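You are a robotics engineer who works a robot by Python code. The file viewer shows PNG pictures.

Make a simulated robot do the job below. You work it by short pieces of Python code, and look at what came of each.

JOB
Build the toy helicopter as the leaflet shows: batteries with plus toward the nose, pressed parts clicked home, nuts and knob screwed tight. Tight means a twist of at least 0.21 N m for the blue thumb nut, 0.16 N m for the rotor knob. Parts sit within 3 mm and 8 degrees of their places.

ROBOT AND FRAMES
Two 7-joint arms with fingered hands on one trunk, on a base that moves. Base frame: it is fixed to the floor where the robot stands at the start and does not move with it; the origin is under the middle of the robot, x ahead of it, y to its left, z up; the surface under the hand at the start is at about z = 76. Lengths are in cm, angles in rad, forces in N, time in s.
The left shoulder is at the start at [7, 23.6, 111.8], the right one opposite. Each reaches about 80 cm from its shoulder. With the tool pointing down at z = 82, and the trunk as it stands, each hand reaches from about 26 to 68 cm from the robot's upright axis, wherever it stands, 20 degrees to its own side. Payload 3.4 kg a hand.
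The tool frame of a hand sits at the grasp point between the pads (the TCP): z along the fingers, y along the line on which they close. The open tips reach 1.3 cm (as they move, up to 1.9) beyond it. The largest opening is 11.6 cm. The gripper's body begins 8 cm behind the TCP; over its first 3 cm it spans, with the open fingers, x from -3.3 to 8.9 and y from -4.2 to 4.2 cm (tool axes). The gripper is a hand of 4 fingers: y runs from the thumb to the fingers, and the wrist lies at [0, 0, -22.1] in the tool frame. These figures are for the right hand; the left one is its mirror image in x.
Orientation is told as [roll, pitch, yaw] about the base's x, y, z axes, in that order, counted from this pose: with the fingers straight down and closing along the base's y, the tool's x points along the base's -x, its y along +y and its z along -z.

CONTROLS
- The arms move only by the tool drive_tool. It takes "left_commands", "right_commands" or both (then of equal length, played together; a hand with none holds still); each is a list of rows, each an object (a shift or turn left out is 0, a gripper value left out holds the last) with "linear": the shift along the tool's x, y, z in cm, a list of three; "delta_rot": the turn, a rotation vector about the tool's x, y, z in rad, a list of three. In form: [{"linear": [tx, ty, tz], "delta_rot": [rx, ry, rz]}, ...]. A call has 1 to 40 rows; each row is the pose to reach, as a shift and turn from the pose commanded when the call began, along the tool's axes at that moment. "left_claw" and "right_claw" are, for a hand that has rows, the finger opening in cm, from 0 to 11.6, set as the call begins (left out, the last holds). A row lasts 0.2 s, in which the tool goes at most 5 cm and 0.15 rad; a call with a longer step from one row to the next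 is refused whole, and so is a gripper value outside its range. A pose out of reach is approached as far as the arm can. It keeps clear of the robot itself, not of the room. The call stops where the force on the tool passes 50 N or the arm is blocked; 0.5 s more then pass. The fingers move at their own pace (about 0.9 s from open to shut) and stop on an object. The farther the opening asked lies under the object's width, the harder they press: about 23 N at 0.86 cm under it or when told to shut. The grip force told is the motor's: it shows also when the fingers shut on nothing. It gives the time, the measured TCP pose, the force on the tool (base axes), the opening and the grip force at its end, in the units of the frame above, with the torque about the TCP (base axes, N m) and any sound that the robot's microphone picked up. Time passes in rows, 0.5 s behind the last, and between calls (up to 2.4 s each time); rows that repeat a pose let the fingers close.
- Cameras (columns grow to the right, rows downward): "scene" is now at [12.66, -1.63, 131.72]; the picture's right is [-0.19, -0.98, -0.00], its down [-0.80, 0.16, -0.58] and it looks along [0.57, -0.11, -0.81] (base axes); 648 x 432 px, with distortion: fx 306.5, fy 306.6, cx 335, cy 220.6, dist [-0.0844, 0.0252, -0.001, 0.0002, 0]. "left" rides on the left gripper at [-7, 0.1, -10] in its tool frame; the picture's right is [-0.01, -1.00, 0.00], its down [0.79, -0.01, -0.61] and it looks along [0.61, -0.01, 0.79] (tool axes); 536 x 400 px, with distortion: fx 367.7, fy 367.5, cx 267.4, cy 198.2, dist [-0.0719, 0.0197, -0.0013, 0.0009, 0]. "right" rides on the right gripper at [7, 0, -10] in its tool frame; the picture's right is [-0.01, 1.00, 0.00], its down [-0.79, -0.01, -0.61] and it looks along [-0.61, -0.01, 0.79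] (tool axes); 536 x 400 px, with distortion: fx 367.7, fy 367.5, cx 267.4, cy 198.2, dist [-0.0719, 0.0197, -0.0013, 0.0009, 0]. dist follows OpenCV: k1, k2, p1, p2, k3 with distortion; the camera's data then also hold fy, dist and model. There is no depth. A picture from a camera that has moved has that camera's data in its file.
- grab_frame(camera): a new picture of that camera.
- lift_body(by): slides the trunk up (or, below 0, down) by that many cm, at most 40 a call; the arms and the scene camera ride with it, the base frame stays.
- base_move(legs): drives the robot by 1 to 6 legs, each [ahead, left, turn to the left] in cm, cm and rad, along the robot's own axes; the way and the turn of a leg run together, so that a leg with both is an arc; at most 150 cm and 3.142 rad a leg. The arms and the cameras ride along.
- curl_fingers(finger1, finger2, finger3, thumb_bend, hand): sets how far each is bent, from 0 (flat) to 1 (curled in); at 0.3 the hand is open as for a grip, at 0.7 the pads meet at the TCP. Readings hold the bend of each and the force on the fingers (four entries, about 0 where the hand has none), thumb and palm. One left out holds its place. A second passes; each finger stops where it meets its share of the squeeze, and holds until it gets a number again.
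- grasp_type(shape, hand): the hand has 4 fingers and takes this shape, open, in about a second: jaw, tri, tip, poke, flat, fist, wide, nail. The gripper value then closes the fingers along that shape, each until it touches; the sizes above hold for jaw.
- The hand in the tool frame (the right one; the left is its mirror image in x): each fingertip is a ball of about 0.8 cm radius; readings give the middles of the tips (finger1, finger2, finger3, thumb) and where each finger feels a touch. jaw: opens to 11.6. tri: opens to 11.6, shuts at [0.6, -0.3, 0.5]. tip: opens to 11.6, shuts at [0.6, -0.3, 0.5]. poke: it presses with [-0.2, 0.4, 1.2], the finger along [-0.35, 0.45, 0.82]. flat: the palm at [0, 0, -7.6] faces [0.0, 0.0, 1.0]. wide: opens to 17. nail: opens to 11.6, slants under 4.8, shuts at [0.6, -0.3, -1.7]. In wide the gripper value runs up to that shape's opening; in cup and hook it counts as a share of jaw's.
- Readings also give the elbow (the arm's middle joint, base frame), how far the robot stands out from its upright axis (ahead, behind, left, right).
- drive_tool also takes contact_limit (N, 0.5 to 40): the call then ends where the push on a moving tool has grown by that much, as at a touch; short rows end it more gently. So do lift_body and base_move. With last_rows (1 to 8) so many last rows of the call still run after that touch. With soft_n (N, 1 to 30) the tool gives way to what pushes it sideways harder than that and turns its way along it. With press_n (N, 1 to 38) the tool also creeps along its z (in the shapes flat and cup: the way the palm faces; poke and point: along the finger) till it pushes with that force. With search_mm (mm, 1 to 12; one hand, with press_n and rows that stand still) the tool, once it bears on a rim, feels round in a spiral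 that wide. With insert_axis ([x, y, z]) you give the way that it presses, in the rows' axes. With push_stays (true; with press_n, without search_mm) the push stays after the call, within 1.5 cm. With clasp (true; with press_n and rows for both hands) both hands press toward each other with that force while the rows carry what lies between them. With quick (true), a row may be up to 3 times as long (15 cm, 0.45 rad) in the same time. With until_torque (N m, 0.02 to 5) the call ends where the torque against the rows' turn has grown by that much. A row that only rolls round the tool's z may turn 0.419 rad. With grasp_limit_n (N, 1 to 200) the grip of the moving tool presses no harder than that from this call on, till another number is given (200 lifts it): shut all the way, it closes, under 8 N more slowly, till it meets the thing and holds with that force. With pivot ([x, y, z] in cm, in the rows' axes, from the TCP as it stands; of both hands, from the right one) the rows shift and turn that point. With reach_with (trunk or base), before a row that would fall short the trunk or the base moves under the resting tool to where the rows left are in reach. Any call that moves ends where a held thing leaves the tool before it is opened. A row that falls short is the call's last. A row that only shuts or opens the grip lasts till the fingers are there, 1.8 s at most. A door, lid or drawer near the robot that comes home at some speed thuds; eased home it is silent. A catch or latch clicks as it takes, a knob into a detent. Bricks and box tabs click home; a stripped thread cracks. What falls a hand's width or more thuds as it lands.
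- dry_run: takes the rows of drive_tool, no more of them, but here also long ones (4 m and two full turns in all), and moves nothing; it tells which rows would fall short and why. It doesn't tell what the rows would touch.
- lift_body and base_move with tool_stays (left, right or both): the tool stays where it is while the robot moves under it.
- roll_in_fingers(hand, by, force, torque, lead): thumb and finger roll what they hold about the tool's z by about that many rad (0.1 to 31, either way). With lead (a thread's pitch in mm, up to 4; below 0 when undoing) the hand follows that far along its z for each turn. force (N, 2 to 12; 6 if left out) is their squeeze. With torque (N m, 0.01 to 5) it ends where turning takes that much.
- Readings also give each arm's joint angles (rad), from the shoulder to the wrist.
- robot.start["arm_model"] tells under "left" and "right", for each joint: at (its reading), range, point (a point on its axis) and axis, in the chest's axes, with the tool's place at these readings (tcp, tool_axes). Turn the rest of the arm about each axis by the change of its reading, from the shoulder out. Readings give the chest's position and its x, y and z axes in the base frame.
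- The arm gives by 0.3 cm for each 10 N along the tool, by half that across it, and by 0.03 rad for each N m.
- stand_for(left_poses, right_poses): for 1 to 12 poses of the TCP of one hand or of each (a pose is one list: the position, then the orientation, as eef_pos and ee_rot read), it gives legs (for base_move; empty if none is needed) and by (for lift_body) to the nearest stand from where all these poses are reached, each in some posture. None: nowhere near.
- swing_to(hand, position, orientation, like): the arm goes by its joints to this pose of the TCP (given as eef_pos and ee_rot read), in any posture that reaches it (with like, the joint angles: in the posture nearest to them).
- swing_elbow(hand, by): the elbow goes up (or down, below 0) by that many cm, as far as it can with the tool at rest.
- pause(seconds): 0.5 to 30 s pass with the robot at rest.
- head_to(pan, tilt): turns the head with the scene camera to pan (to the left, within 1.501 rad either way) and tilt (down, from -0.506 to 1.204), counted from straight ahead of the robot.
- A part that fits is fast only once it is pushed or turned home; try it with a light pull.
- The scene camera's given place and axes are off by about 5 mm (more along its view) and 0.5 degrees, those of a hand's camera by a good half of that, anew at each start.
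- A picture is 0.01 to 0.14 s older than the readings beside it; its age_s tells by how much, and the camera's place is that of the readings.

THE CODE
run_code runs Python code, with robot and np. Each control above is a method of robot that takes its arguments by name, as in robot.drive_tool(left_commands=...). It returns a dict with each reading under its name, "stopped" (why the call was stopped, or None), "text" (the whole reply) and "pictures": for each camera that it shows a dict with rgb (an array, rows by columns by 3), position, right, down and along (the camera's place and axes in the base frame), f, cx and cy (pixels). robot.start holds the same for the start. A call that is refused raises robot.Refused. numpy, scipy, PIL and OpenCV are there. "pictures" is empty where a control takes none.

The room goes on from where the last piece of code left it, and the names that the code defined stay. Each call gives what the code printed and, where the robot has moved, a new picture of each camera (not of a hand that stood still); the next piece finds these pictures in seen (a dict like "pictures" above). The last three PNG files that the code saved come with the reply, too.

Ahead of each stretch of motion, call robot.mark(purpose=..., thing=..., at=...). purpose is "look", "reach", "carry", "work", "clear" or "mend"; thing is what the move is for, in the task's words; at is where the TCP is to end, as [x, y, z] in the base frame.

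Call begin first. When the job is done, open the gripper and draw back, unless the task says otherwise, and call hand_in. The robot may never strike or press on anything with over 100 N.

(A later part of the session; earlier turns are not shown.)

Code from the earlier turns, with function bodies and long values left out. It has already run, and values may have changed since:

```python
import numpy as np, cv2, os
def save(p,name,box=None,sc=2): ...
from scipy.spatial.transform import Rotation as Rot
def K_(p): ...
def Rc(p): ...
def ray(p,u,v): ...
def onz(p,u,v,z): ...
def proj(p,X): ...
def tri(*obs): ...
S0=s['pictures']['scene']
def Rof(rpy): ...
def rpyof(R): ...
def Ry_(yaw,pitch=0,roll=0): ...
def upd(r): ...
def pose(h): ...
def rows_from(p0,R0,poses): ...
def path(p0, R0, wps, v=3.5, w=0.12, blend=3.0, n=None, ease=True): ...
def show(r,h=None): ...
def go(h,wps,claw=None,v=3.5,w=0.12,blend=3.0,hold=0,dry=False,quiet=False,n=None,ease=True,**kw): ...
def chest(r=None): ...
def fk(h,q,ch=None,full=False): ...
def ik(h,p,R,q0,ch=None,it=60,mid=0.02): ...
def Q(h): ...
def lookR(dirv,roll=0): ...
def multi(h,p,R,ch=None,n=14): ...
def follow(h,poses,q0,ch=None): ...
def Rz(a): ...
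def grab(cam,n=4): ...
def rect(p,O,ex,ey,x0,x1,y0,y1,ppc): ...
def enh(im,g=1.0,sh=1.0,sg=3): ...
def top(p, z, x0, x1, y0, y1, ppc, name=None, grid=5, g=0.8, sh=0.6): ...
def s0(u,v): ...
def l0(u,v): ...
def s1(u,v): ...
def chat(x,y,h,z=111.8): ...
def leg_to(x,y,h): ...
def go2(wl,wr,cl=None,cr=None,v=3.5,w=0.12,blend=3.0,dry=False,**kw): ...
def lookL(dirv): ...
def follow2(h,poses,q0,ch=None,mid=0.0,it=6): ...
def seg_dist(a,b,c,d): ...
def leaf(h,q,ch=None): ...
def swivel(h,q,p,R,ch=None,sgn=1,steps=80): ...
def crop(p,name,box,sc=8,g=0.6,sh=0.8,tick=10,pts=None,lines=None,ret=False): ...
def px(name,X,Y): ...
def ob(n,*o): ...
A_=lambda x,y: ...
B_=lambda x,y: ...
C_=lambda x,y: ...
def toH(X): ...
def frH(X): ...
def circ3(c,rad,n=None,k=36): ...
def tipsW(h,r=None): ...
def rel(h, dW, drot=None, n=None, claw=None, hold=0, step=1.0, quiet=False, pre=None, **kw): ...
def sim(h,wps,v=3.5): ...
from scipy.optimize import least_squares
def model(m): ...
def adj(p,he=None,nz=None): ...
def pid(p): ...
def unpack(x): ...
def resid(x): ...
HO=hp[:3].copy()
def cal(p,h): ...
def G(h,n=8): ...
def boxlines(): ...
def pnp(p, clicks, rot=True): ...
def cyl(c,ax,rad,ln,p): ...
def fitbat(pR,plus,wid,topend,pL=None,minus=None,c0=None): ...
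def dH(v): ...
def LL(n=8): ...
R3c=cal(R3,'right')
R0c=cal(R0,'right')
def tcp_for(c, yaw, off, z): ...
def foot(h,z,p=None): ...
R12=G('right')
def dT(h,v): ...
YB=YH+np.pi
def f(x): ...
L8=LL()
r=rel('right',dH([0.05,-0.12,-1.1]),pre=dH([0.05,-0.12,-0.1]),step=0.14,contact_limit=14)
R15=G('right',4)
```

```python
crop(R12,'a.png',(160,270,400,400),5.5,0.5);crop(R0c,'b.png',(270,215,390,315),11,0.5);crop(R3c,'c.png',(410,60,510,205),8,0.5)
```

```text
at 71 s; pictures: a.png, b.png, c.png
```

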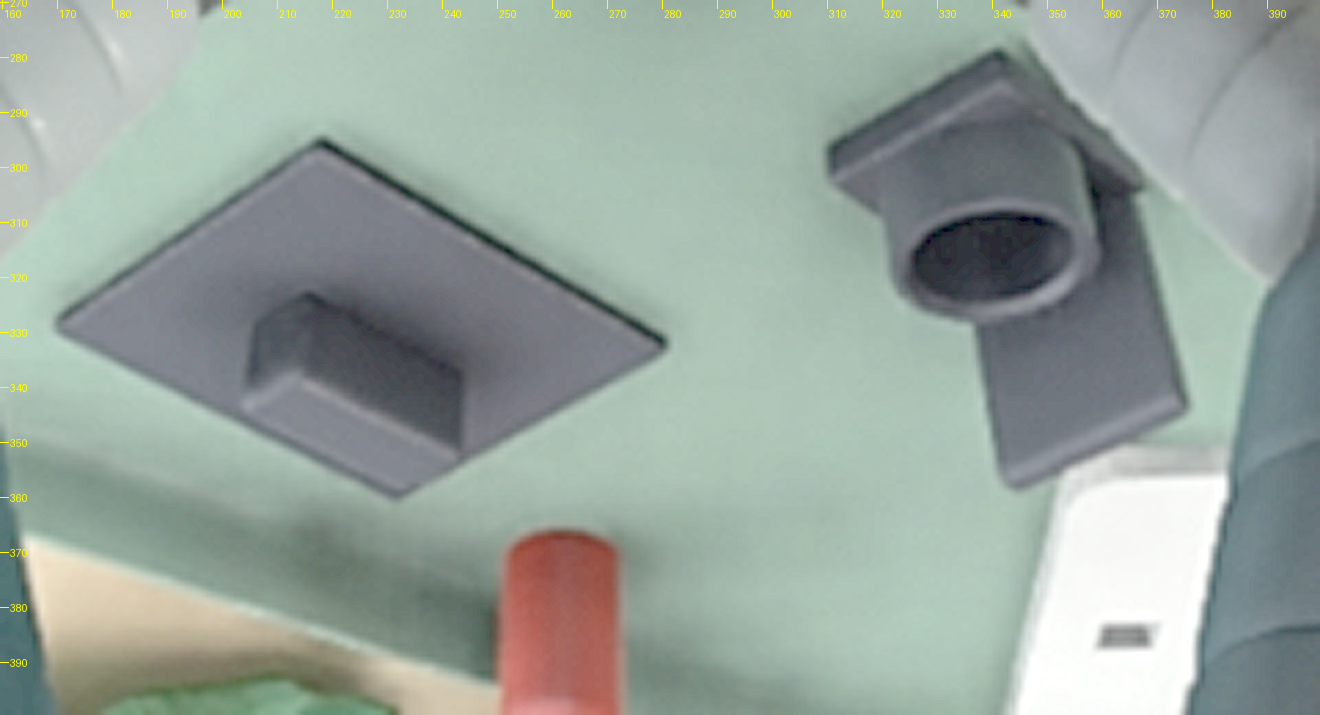

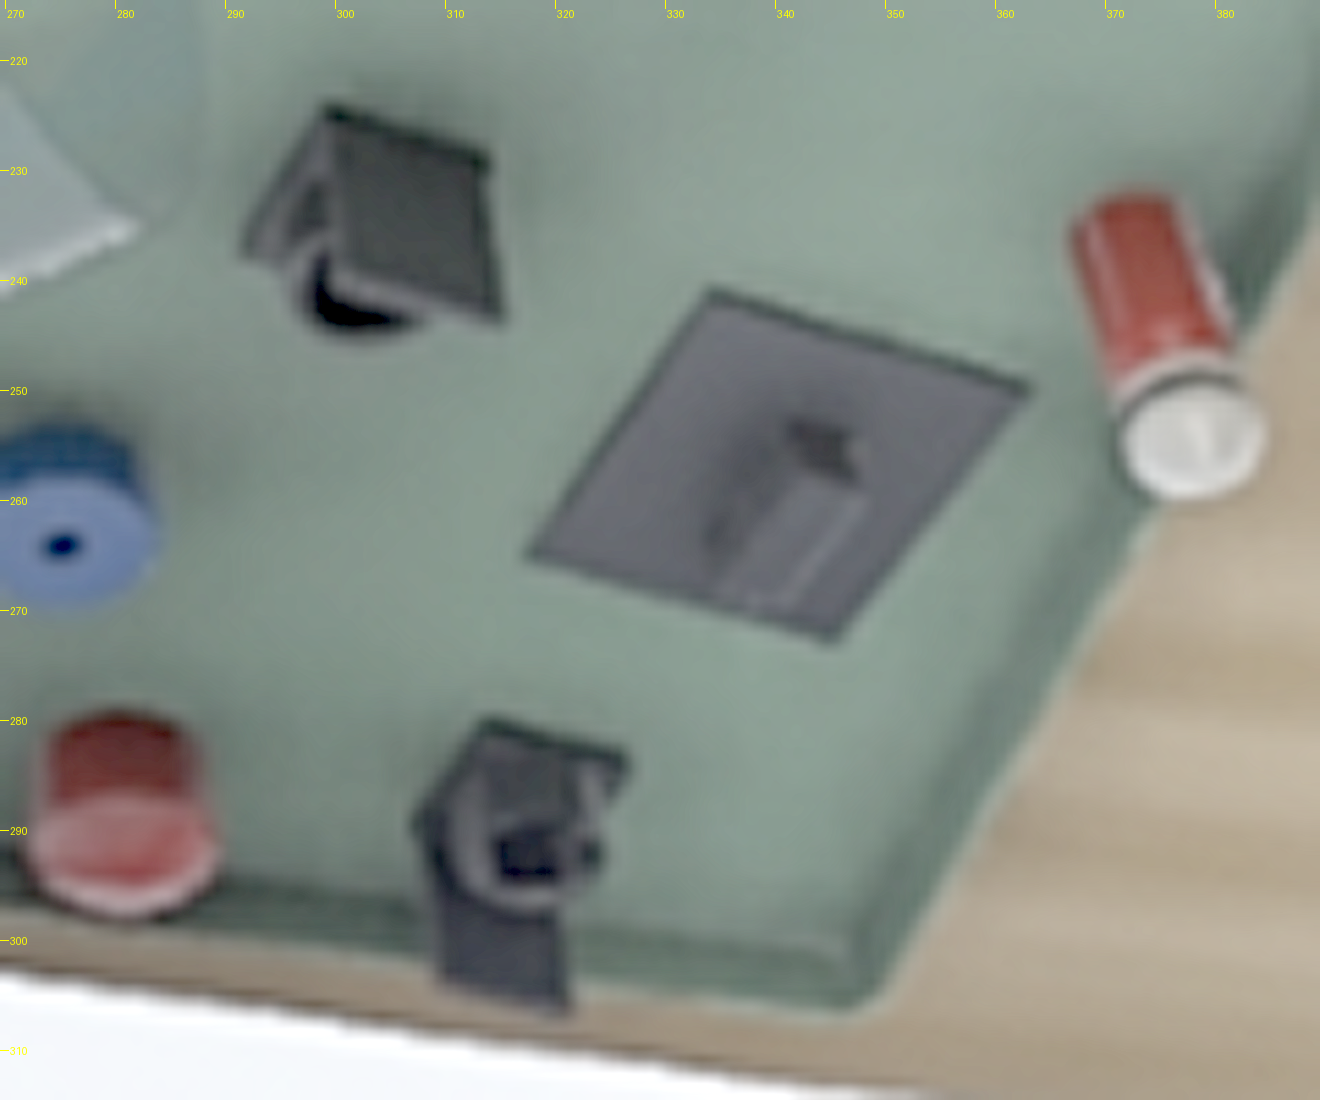

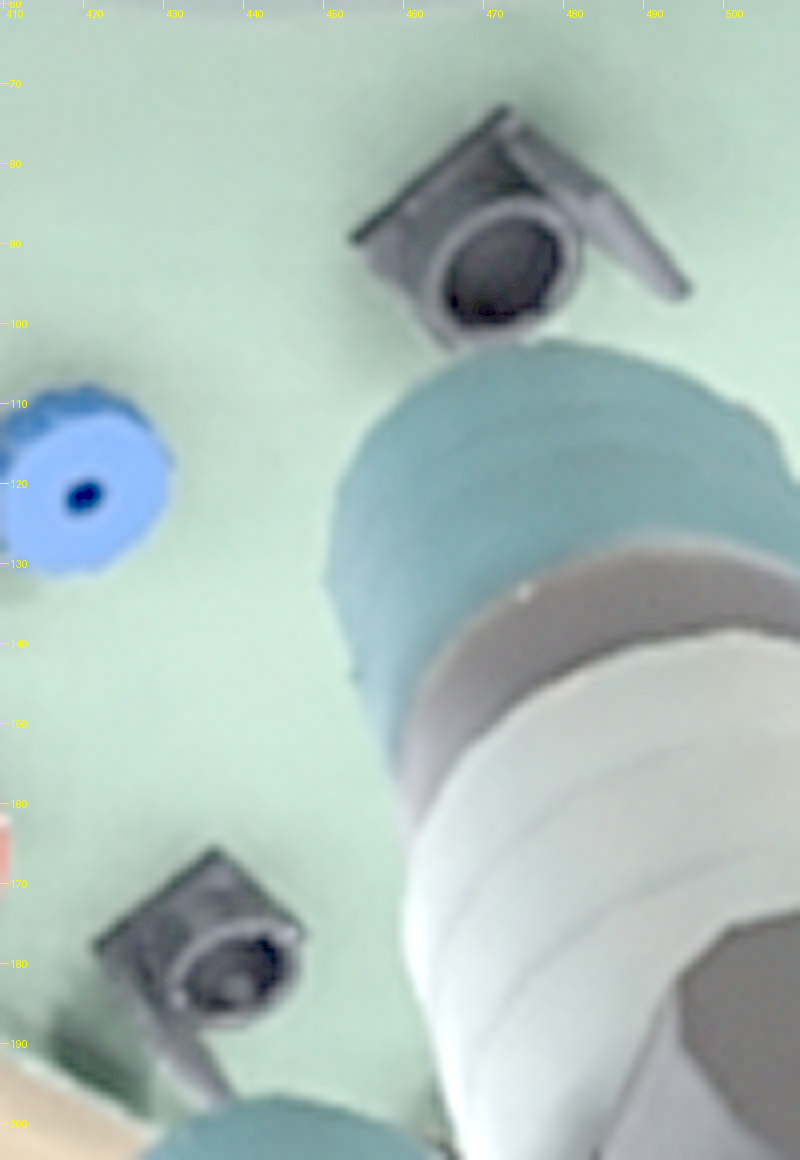

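```python
cv=[tri(A_(321,147),B_(520,557)),tri(A_(54,326),B_(836,648)),tri(A_(397,499),B_(1037,389)),tri(A_(669,349),B_(709,291))]
for x in cv: print(x)
cvP=np.array([x[0] for x in cv]);print(cvP.mean(0),np.linalg.norm(cvP[0]-cvP[1]),np.linalg.norm(cvP[1]-cvP[2]),np.arctan2(*(cvP[0]+cvP[1]-cvP[2]-cvP[3])[[1,0]]))
print('handle',tri(A_(460,458),B_(822,482)),tri(A_(300,376),B_(714,592)))
print('handle base',onz(*A_(308,291),77.0),onz(*A_(463,371),77.0),onz(*A_(252,331),77.0))
print('seat2 ring',tri(A_(992,257),C_(503,272)),'foot',tri(A_(1000,48),C_(347,238),B_(238,250)),'foot2',onz(*A_(825,148),76.5),onz(*C_(506,102),76.5))
print('back top',tri(A_(1190,409),B_(335,280),C_(597,192)),tri(A_(1012,492),B_(507,324),C_(692,295)))
print('ring d',np.linalg.norm(onz(*A_(890,262),78.2)-onz(*A_(1098,250),78.2)),np.linalg.norm(onz(*A_(910,262),78.2)-onz(*A_(1074,250),78.2)))
print('seat1',tri(C_(215,845),B_(485,713)),tri(C_(307,935),B_(631,755)),onz(*C_(92,945),76.5),tri(C_(234,975),B_(528,848)))
print('nut3',tri(C_(85,496),B_(62,545),(R12,292.7,249.2)))
print('red',onz(*B_(1128,225),76.5),onz(*A_(562,552),76.5),tri(B_(1193,435),(S0,371.3,163.2)))
```

```text
(array([ 70.88 , -28.643,  76.682]), [0.05, 0.05])
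(array([ 72.895, -23.761,  76.697]), [0.03, 0.03])
(array([ 67.479, -21.52 ,  76.685]), [0.01, 0.01])
(array([ 65.503, -26.401,  76.663]), [0.02, 0.02])
[ 69.189 -25.081  76.682] 5.281623803658885 5.862162635657376 -0.39374918254993385
handle (array([ 67.809, -24.857,  77.994]), [0.12, 0.12]) (array([ 70.187, -26.062,  78.011]), [0.01, 0.01])
handle base [ 70.27 -26.27  77.  ] [ 67.929 -25.382  77.   ] [ 70.646 -25.179  77.   ]
seat2 ring (array([ 63.829, -31.195,  78.006]), [0.05, 0.05]) foot (array([ 64.474, -32.982,  76.698]), [0.1, 0.13, 0.07]) foot2 [ 65.424 -30.604  76.5  ] [ 61.907 -31.659  76.5  ]
back top (array([ 62.117, -31.941,  79.899]), [0.06, 0.09, 0.08]) (array([ 62.953, -29.689,  79.86 ]), [0.06, 0.07, 0.1])
ring d 2.270044048450576 1.787982518388609
seat1 (array([ 74.303, -28.925,  76.751]), [0.06, 0.06]) (array([ 75.266, -26.558,  76.923]), [0.17, 0.17]) [ 76.927 -29.626  76.5  ] (array([ 75.764, -28.282,  78.25 ]), [0.13, 0.13])
nut3 (array([ 68.942, -35.375,  78.079]), [0.13, 0.09, 0.07])
red [ 64.494 -20.656  76.5  ] [ 64.658 -20.727  76.5  ] (array([ 64.418, -20.641,  80.132]), [0.35, 0.35])
at 71 s; pictures: none, as the robot has not moved
```

```python
yw=np.pi-0.394;t=tcp_for([69.19,-25.08],yw,(1.8,0.05),81.5)
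robot.mark(purpose="reach", thing="battery cover", at=[float(t[0]),float(t[1]),78.1])
p0=pose('right')[0]
r=rel('right',[0,0,2.5],step=1.5,quiet=True)
r=go('right',[([47,3,89],Ry_(YB-0.15)),([64,-20,88.5],Ry_(yw+0.15)),(t+[0,0,3.5],Ry_(yw)),(t,Ry_(yw))],claw=2.0)
print(r['right_shape'],r['right_fingertips'])
R16=G('right');crop(R16,'a.png',(110,0,440,270),4,0.6,lines=foot('right',77.55)+[np.vstack([cvP,cvP[:1]])])
```

```text
right pos [67.69, -24.53, 81.42] rot [0.0, 0.002, 2.749] F [-0.5, 0.1, -0.3] T [0.0, 0.01, -0.04] w 2.08 gf 0.1
  t 76.2 stopped: None ["right joints allow a turn about the tool's z of: [3.142, -2.793]"]
tip [[1.9, 1.81, 0.38], [-1.88, 1.79, 0.4], [-1.98, -1.77, 0.39], [1.8, -1.88, 0.38]]
at 76 s; pictures: scene, right, a.png
```

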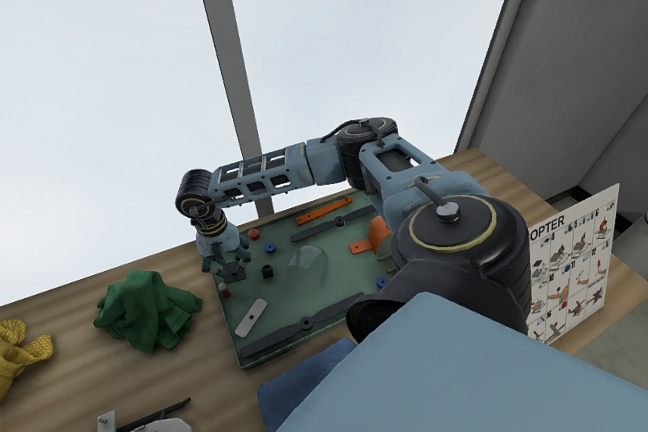

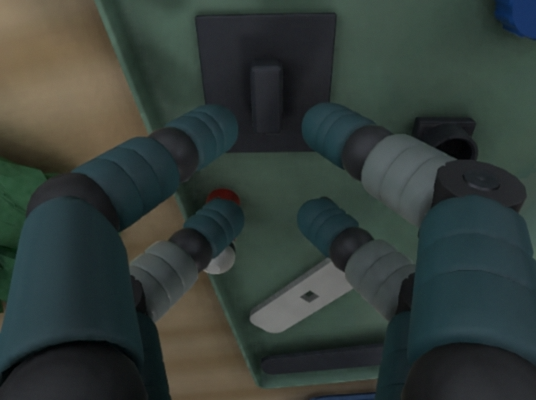

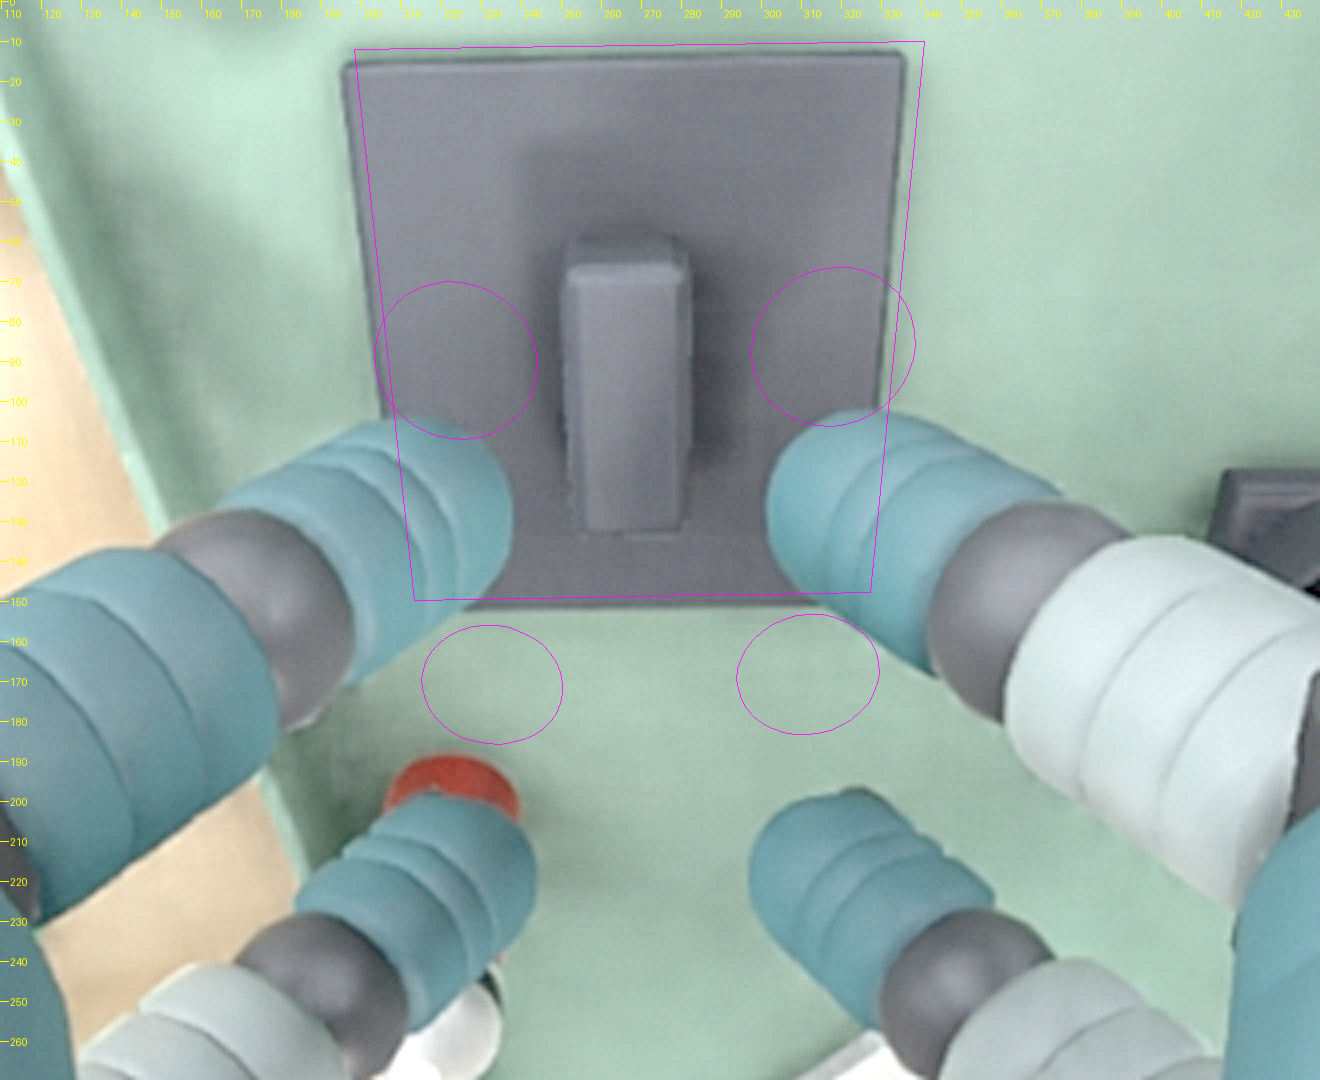

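```python
def dTh(h,x,y):
    d_=dT(h,[x,y,0]);d_[2]=0;return d_
d_=dTh('right',-0.12,-0.12)
r=rel('right',d_+[0,0,-3.9],pre=d_+[0,0,-1.8],step=0.35,contact_limit=2.5)
robot.mark(purpose="work", thing="pinch the battery cover's handle", at=[float(x) for x in r['right_eef_pos']])
if r['right_eef_pos'][2]<78.4:
    r=rel('right',[0,0,0],n=1,claw=0.2);print(r['right_touch'])
R17=G('right');crop(R17,'a.png',(150,0,400,250),5,0.6)
```

```text
right pos [67.59, -24.44, 78.01] rot [0.0, 0.003, 2.75] F [-0.3, -0.2, 1.9] T [0.01, -0.02, -0.01] w 2.09 gf 0.1
  t 79.9 stopped: stopped in row 13 (right hand): the force on the tool changed by as much as was asked; the commanded pose now lies on the row's line, as far along as the tool got ["right joints allow a turn about the tool's z of: [3.316, -2.793]", "stopped in row 13 (right hand): the force on the tool changed by as much as was asked; the commanded pose now lies on the row's line, as far along as the tool got"]
  tips [[1.9, 1.81, 0.38], [-1.88, 1.79, 0.4], [-1.98, -1.77, 0.39], [1.8, -1.88, 0.38]] ff [0.9, 0.1, 0.0, 0.0, 0.6, 0.0]
right pos [67.58, -24.28, 78.13] rot [0.0, 0.003, 2.75] F [0.2, -0.5, 1.5] T [0.0, -0.01, 0.0] w 0.42 gf 0.0
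  t 80.7 stopped: None ["right joints allow a turn about the tool's z of: [3.316, -2.793]"]
  tips [[1.9, 1.4, 0.43], [-1.88, 1.1, 0.47], [-1.87, -1.18, 0.54], [1.92, -1.08, 0.54]] ff [2.1, 0.1, 0.0, 0.0, 2.5, 0.1]
[[1.87, 1.12, 0.86], None, None, [1.78, -0.72, 0.95]]
at 81 s; pictures: scene, right, a.png
```

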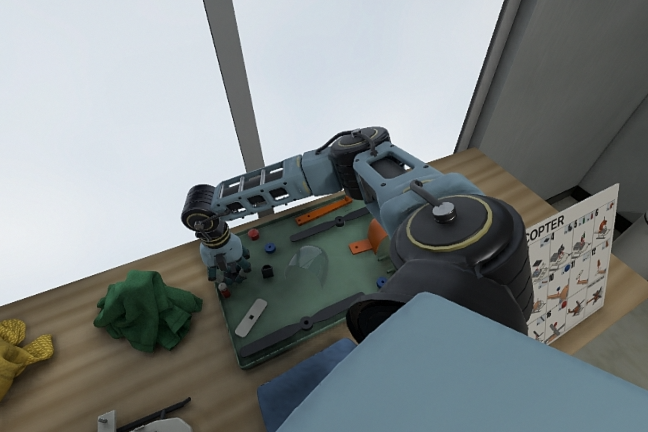

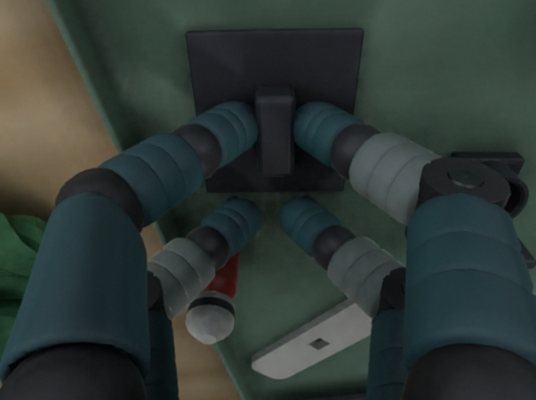

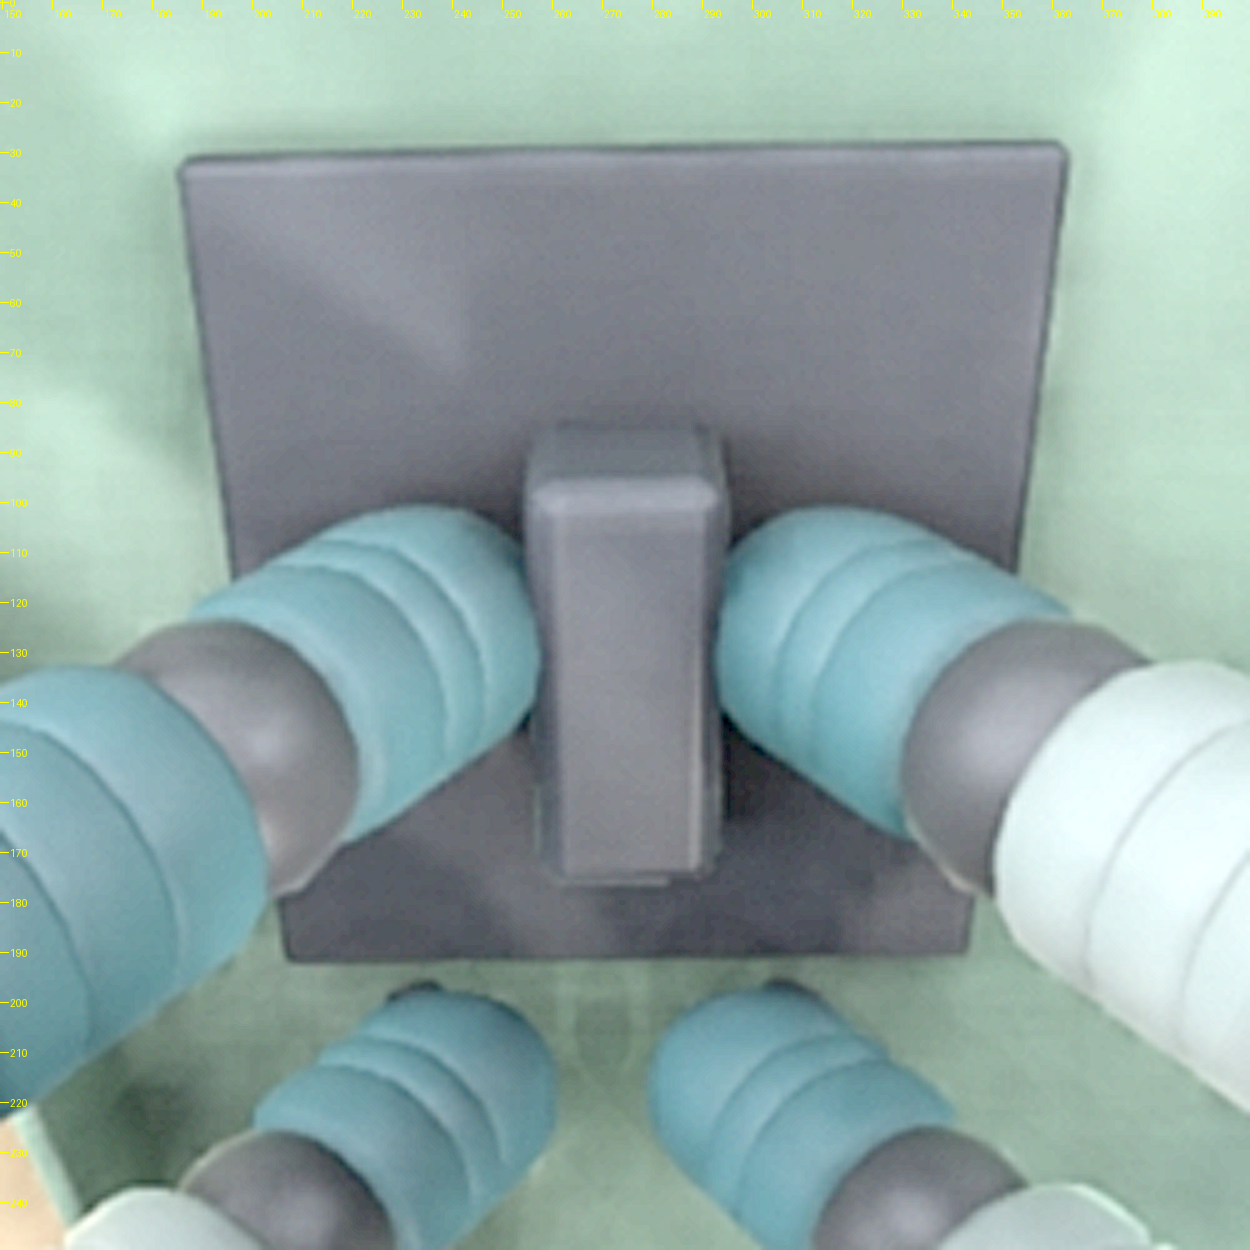

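```python
r=rel('right',[0,0,0],n=1,claw=0.0);print(r['right_touch'],r['right_bend'])
```

```text
right pos [67.57, -24.29, 78.08] rot [0.002, 0.003, 2.75] F [0.7, 0.1, 1.1] T [-0.04, -0.02, 0.0] w 0.51 gf 23.1
  t 81.6 stopped: None ["right joints allow a turn about the tool's z of: [3.316, -2.793]"]
  tips [[1.94, 1.15, 0.44], [-1.92, 0.39, 0.26], [-1.91, -0.5, 0.31], [1.87, -0.87, 0.37]] ff [23.3, 0.1, 0.1, 0.1, 22.4, 0.0]
[[1.82, 0.76, 0.52], None, None, [1.94, -0.44, 0.37]] [0.67, 0.72, 0.72, 0.68]
at 82 s; pictures: scene
```

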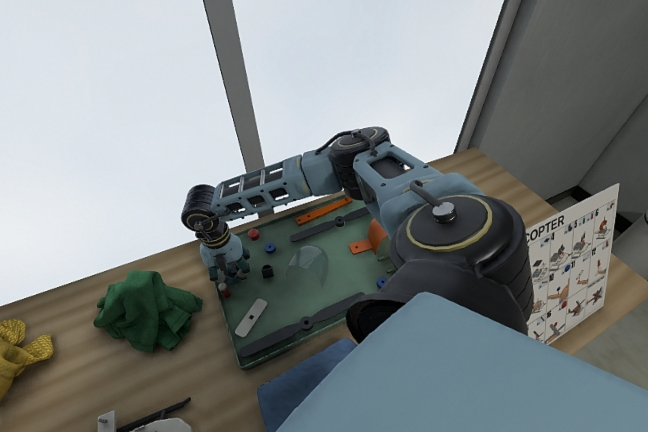

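```python
t=tcp_for(frH([0,0,0]),YB,(1.75,0.2),HO[2]+5.0)
p0=pose('right')[0]
wp=[(p0+[0,0,7],Ry_(2.75)),([58,-10,89],Ry_(3.5)),([47,4,89],Ry_(YB-0.1)),(t+[0,0,2.5],Ry_(YB)),(t,Ry_(YB))]
robot.mark(purpose="carry", thing="battery cover", at=[float(x) for x in t])
r=go('right',wp);print(r['right_fingertips'],r['right_finger forces'])
R18=G('right');L9=LL()
crop(R18,'a.png',(130,0,400,260),5,0.55,lines=boxlines());crop(L9,'b.png',(220,140,370,270),8,0.5,lines=boxlines());crop(R18,'c.png',(0,0,536,330),2.5,0.6,lines=boxlines())
```

```text
right pos [45.1, 8.53, 84.51] rot [0.001, 0.004, -1.842] F [-0.9, 0.4, 0.1] T [0.01, 0.01, 0.03] w 0.51 gf 22.7
  t 86.7 stopped: None ["right joints allow a turn about the tool's z of: [4.363, -1.92]"]
[[1.94, 1.15, 0.44], [-1.92, 0.39, 0.26], [-1.91, -0.5, 0.31], [1.87, -0.87, 0.37]] [22.3, 0.0, 0.1, 0.0, 22.2, 0.1]
at 87 s; pictures: scene, right, a.png, b.png, c.png
```

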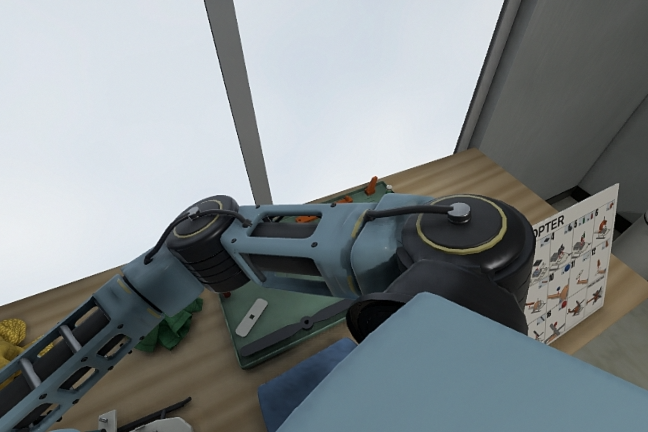

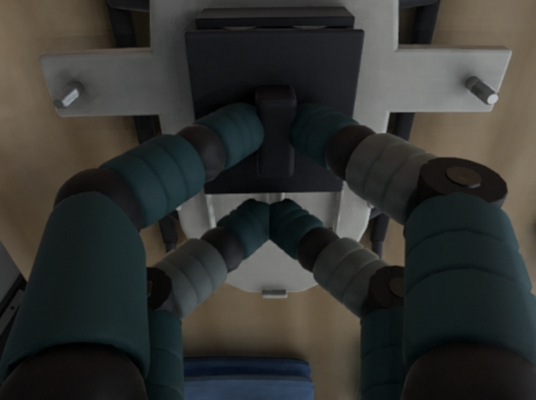

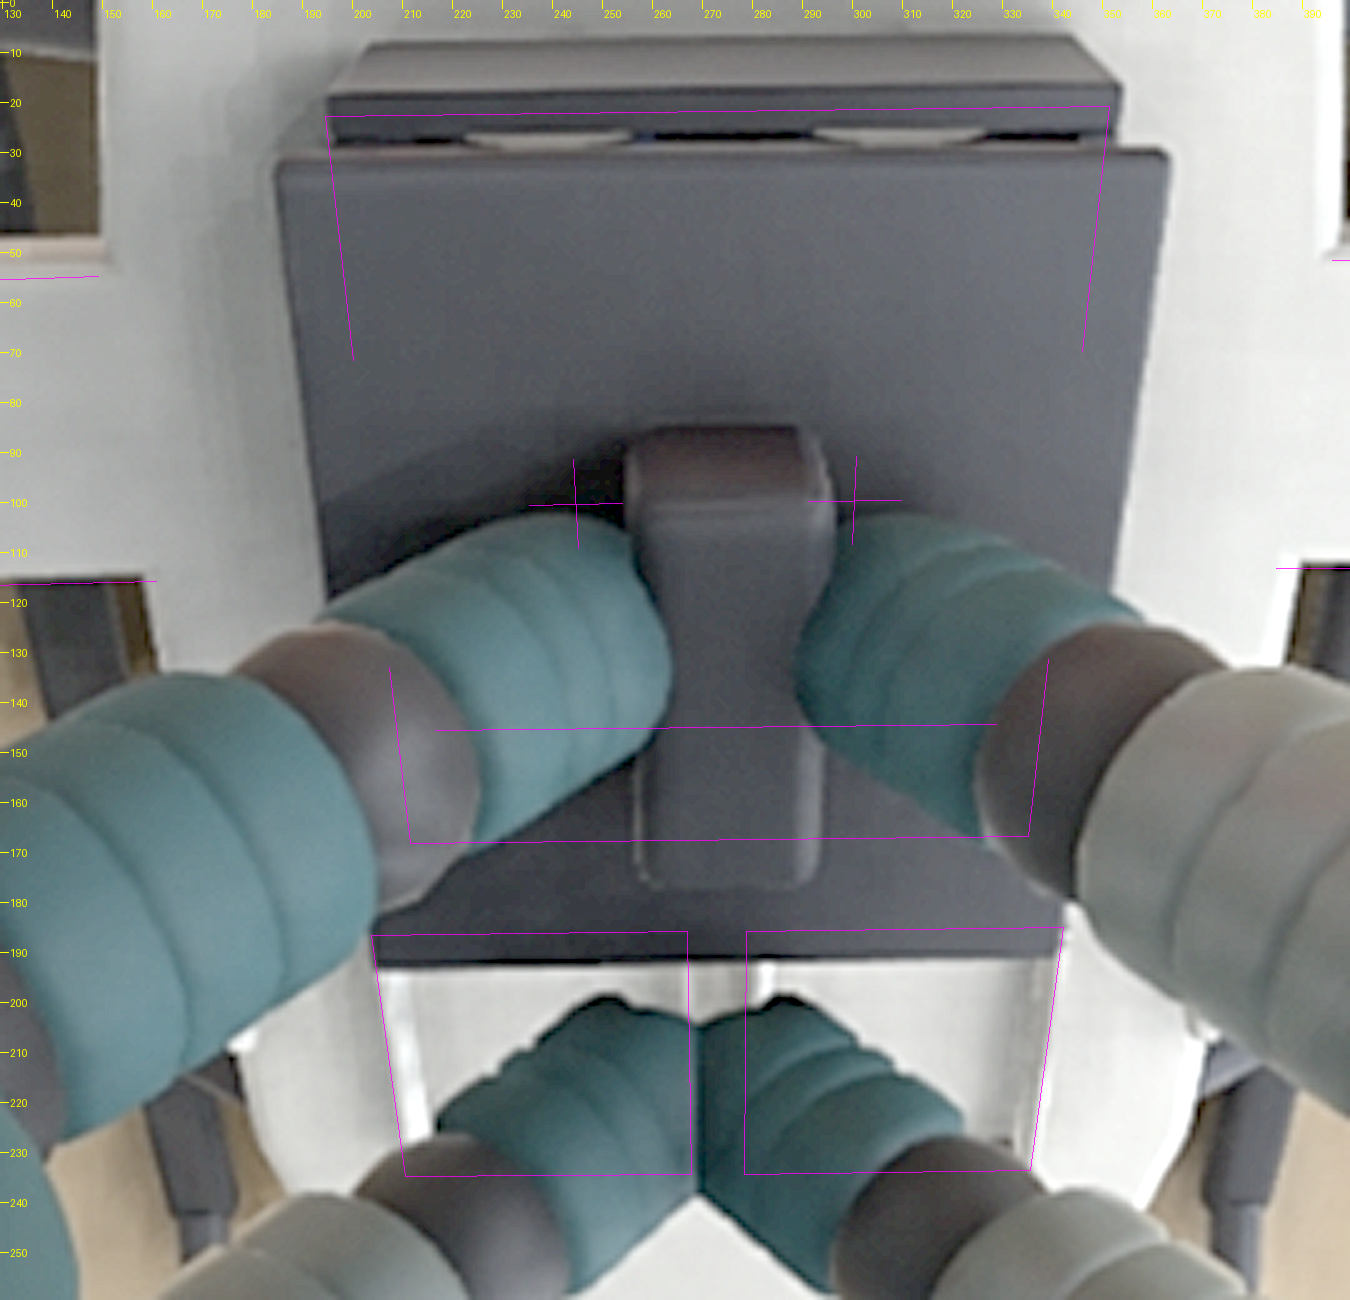

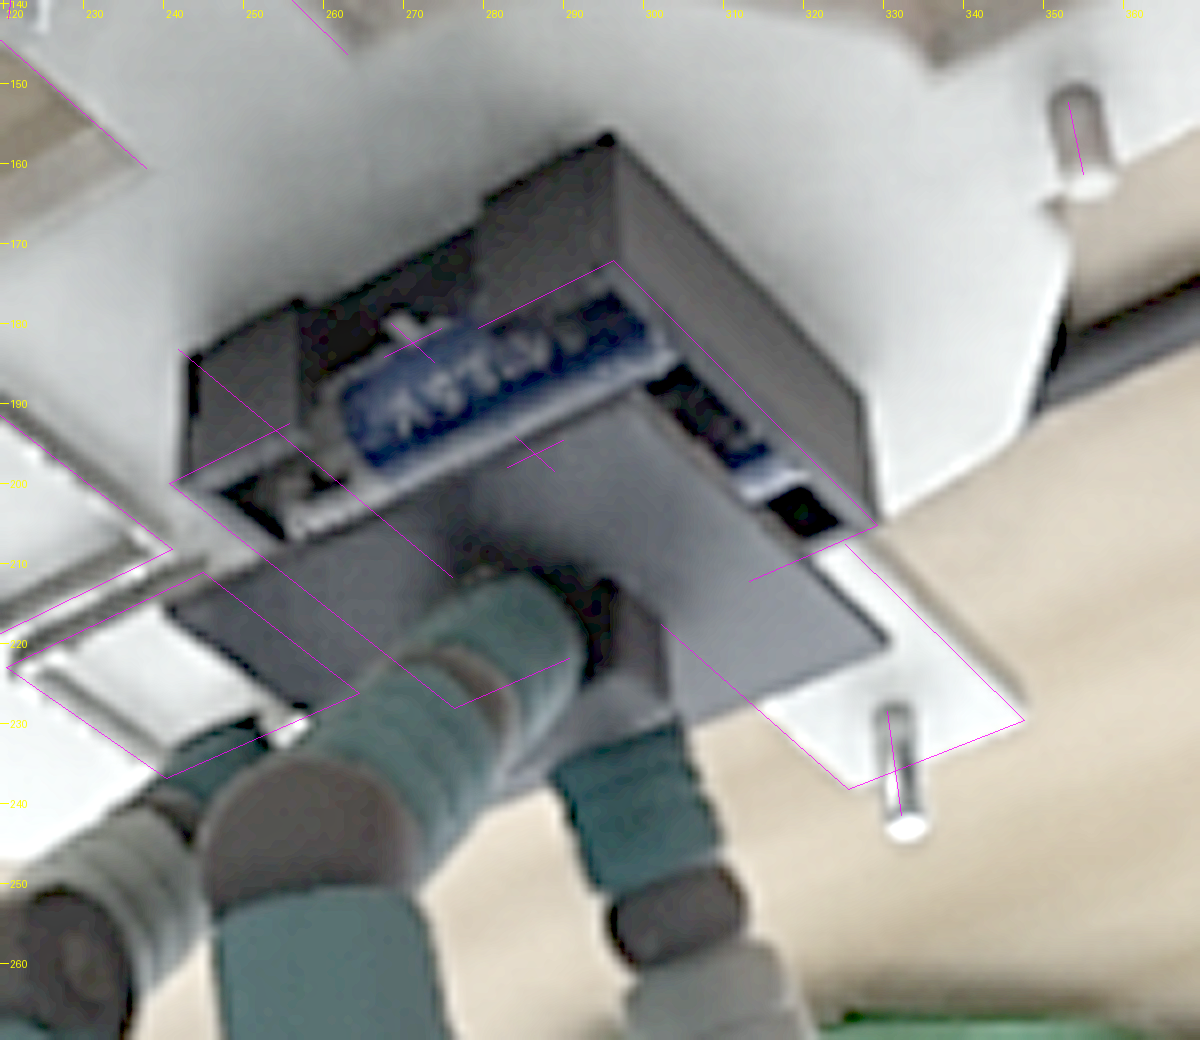

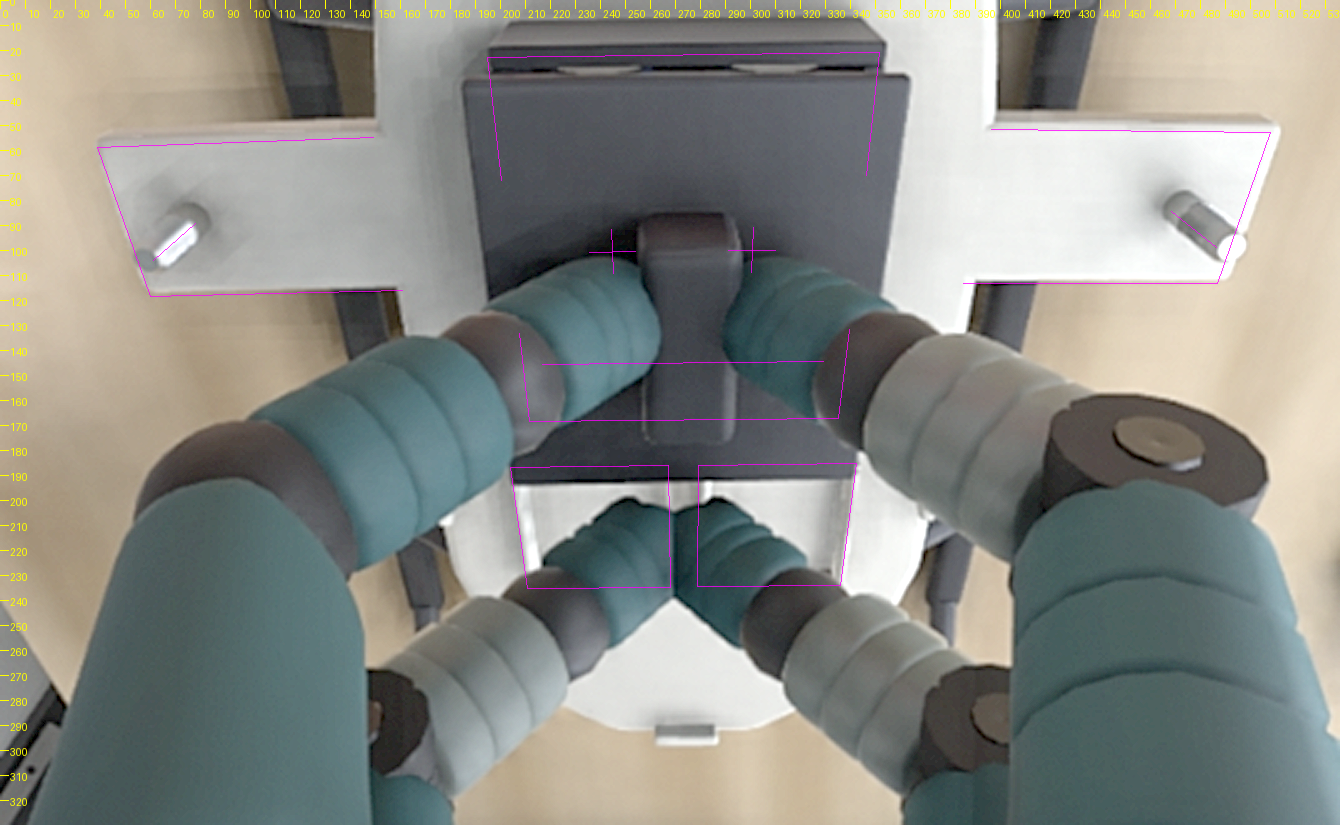

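```python
R18p=pnp(R18,[('box_top_rearR',A_(326,97)),('box_top_rearL',A_(1124,84)),('box_bot_rearR',A_(369,43)),('box_bot_rearL',A_(1074,33)),('wR_front',C_(149,293)),('wL_front',C_(1224,282)),('tabN',C_(687,741)),('studL_top',C_(1231,246))])
def fitpart(pts,x0=None,tilt=0.03):
    # pts: list of (local xyz, (pic,u,v)); pose of the part in the helicopter's frame
    def f(x):
        R=Rot.from_euler('xyz',x[3:]).as_matrix()
        return np.r_[np.concatenate([(proj(o[0],frH(x[:3]+R@np.array(l,float)))-o[1:])/0.5 for l,o in pts]),x[3:5]/tilt]
    s_=least_squares(f,np.zeros(6) if x0 is None else np.r_[x0,np.zeros(6-len(x0))]);print('part in H',s_.x[:3],'rpy',s_.x[3:],'res px',(s_.fun[:-2]*0.5).round(1));return s_.x
W_=lambda p,o:(p,o[1],o[2])
x=fitpart([([-2.9,-2.63,0],W_(R18p,A_(274,165))),([-2.9,2.63,0],W_(R18p,A_(1172,154))),([2.9,-2.63,0],W_(R18p,A_(372,969))),([2.9,2.63,0],W_(R18p,A_(1062,956))),([-2.9,2.63,0],B_(893,645)),([2.9,-2.63,0],B_(155,613))],[0,0,3.7])
print(toH(pose('right')[0]))
```

```text
pnp [-0.08  -0.133 -0.149  0.001  0.001  0.001] rms px 0.66
part in H [ 0.048 -0.054  3.712] rpy [-0.026 -0.002 -0.007] res px [-0.2 -0.3  0.   0.   0.5 -0.  -0.1  0.  -0.7  0.2 -0.1  0.2]
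[1.597 0.014 5.127]
at 87 s; pictures: none, as the robot has not moved
```

```python
robot.mark(purpose="work", thing="press the battery cover home", at=[float(x) for x in frH([1.55,0.06,3.5])])
d_=dH([-0.05,0.05,0])
r=rel('right',d_+[0,0,-2.05],pre=d_+[0,0,-0.6],drot=[0,0,0.007],step=0.14,contact_limit=16)
print(toH(r['right_eef_pos']),r['right_touch'])
R19=G('right');L10=LL()
crop(R19,'a.png',(130,0,400,260),4,0.55);crop(L10,'b.png',(220,140,370,270),8,0.5,lines=boxlines())
```

```text
right pos [44.95, 8.57, 82.88] rot [0.001, 0.01, -1.842] F [-0.8, -0.8, 14.2] T [0.18, -0.1, 0.0] w 0.51 gf 23.0
  t 90.0 stopped: None ["right joints allow a turn about the tool's z of: [4.363, -1.92]", 'heard: snap']
  tips [[1.94, 1.15, 0.44], [-1.92, 0.39, 0.26], [-1.91, -0.5, 0.31], [1.87, -0.87, 0.37]] ff [29.9, 0.0, 0.1, 0.0, 31.5, 0.1]
[ 1.599 -0.141  3.497] [[1.83, 0.8, 0.6], None, None, [1.83, -0.56, 0.59]]
at 90 s; pictures: scene, right, a.png, b.png
```

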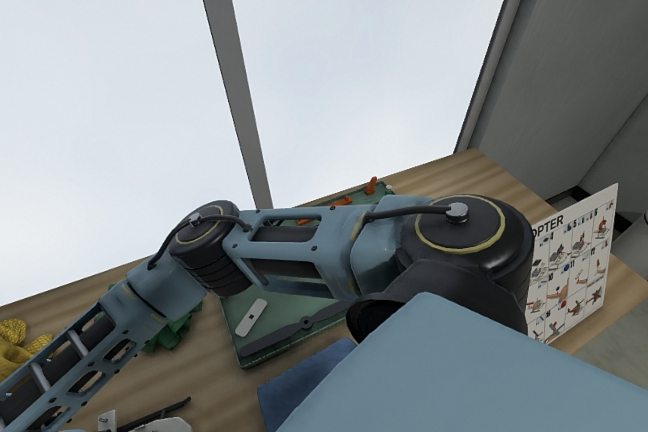

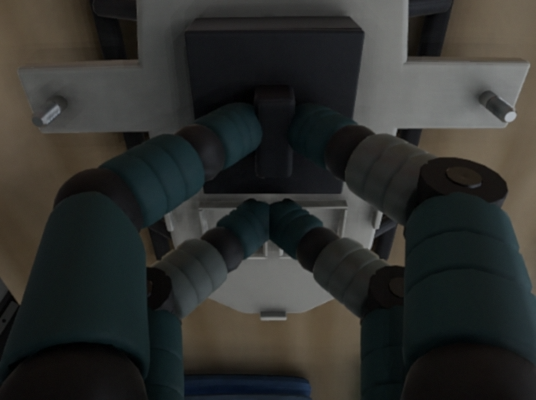

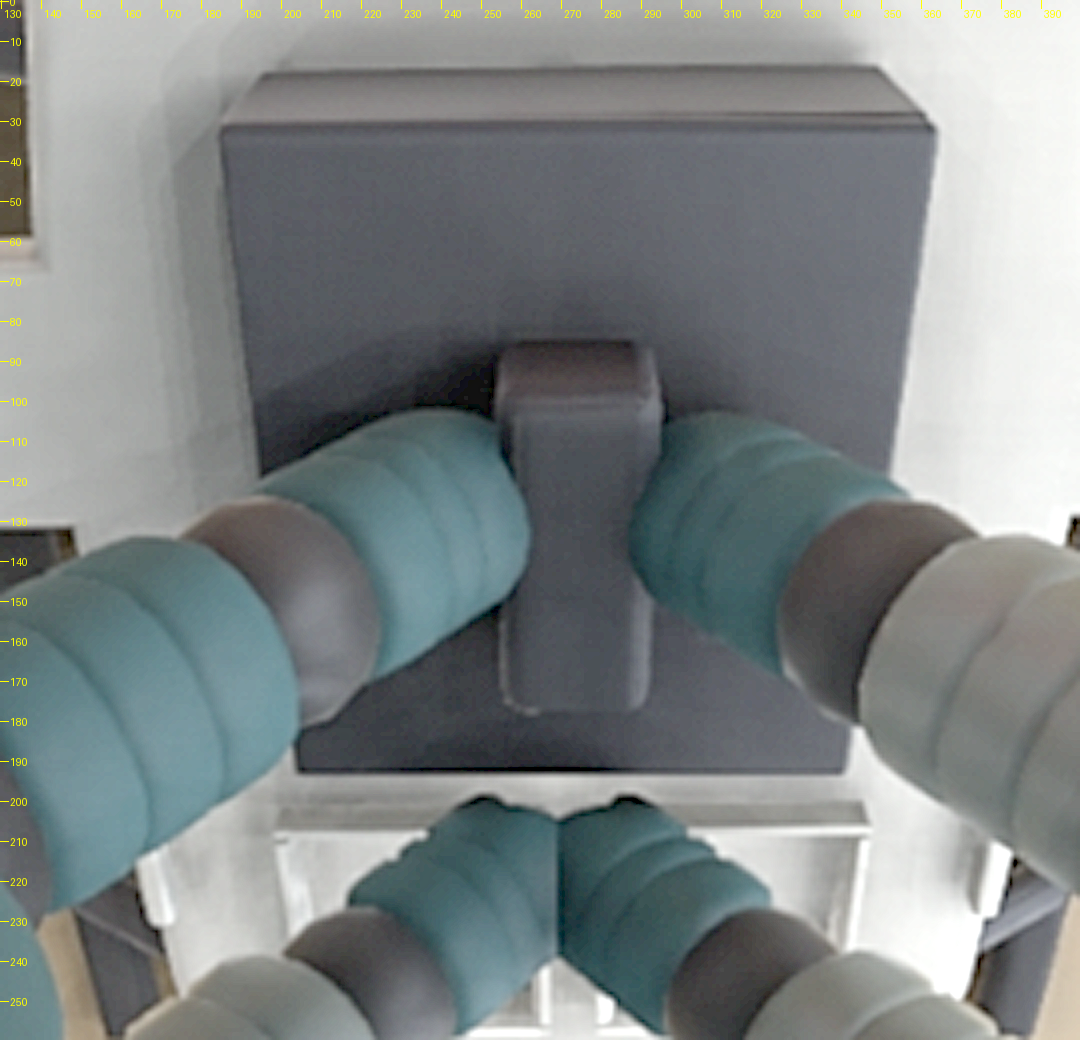

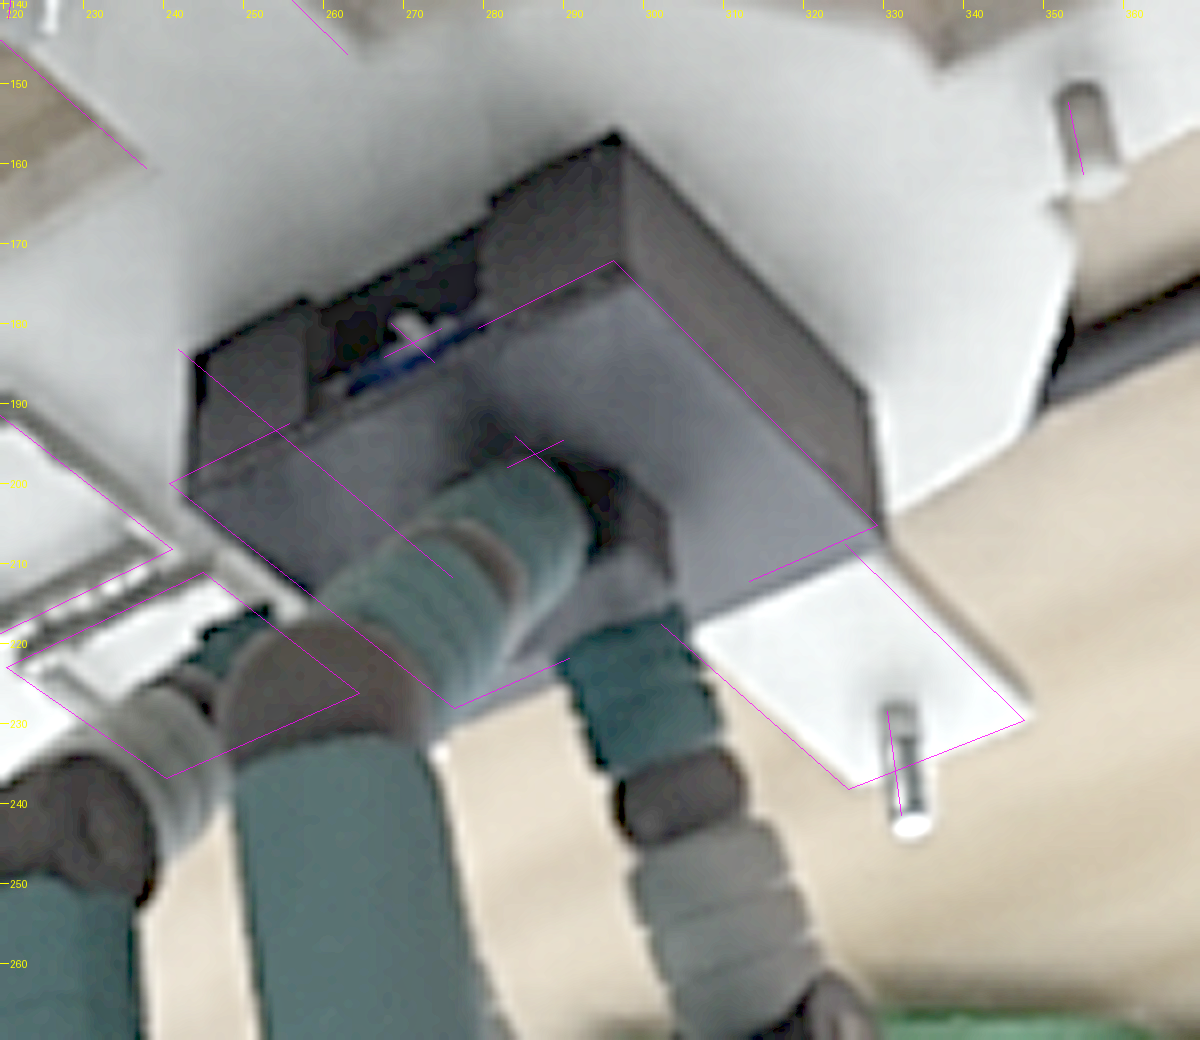

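```python
robot.mark(purpose="clear", thing="battery cover", at=[45,8.5,85.5])
r=rel('right',[0,0,2.5],pre=[0,0,0.3],n=3,claw=1.7,quiet=True)
yw=4.358;t=tcp_for([62.6,-30.8],yw,(-1.9,0),83.5)
robot.mark(purpose="reach", thing="first seat", at=[float(t[0]),float(t[1]),79.7])
r=go('right',[([48,4,89],Ry_(YB)),([62,-24,89],Ry_(yw)),(t+[0,0,3],Ry_(yw)),(t,Ry_(yw))])
R20=G('right');L11=LL();crop(R20,'a.png',(150,60,400,280),5,0.5,lines=foot('right',79.2));crop(L11,'b.png',(190,140,370,270),7,0.5,lines=boxlines())
```

```text
right pos [63.22, -29.07, 83.43] rot [-0.006, -0.001, -1.924] F [-0.8, -0.1, 0.5] T [0.02, -0.01, 0.01] w 1.9 gf 0.0
  t 95.6 stopped: None ["right joints allow a turn about the tool's z of: [4.712, -1.222]"]
at 96 s; pictures: scene, right, a.png, b.png
```

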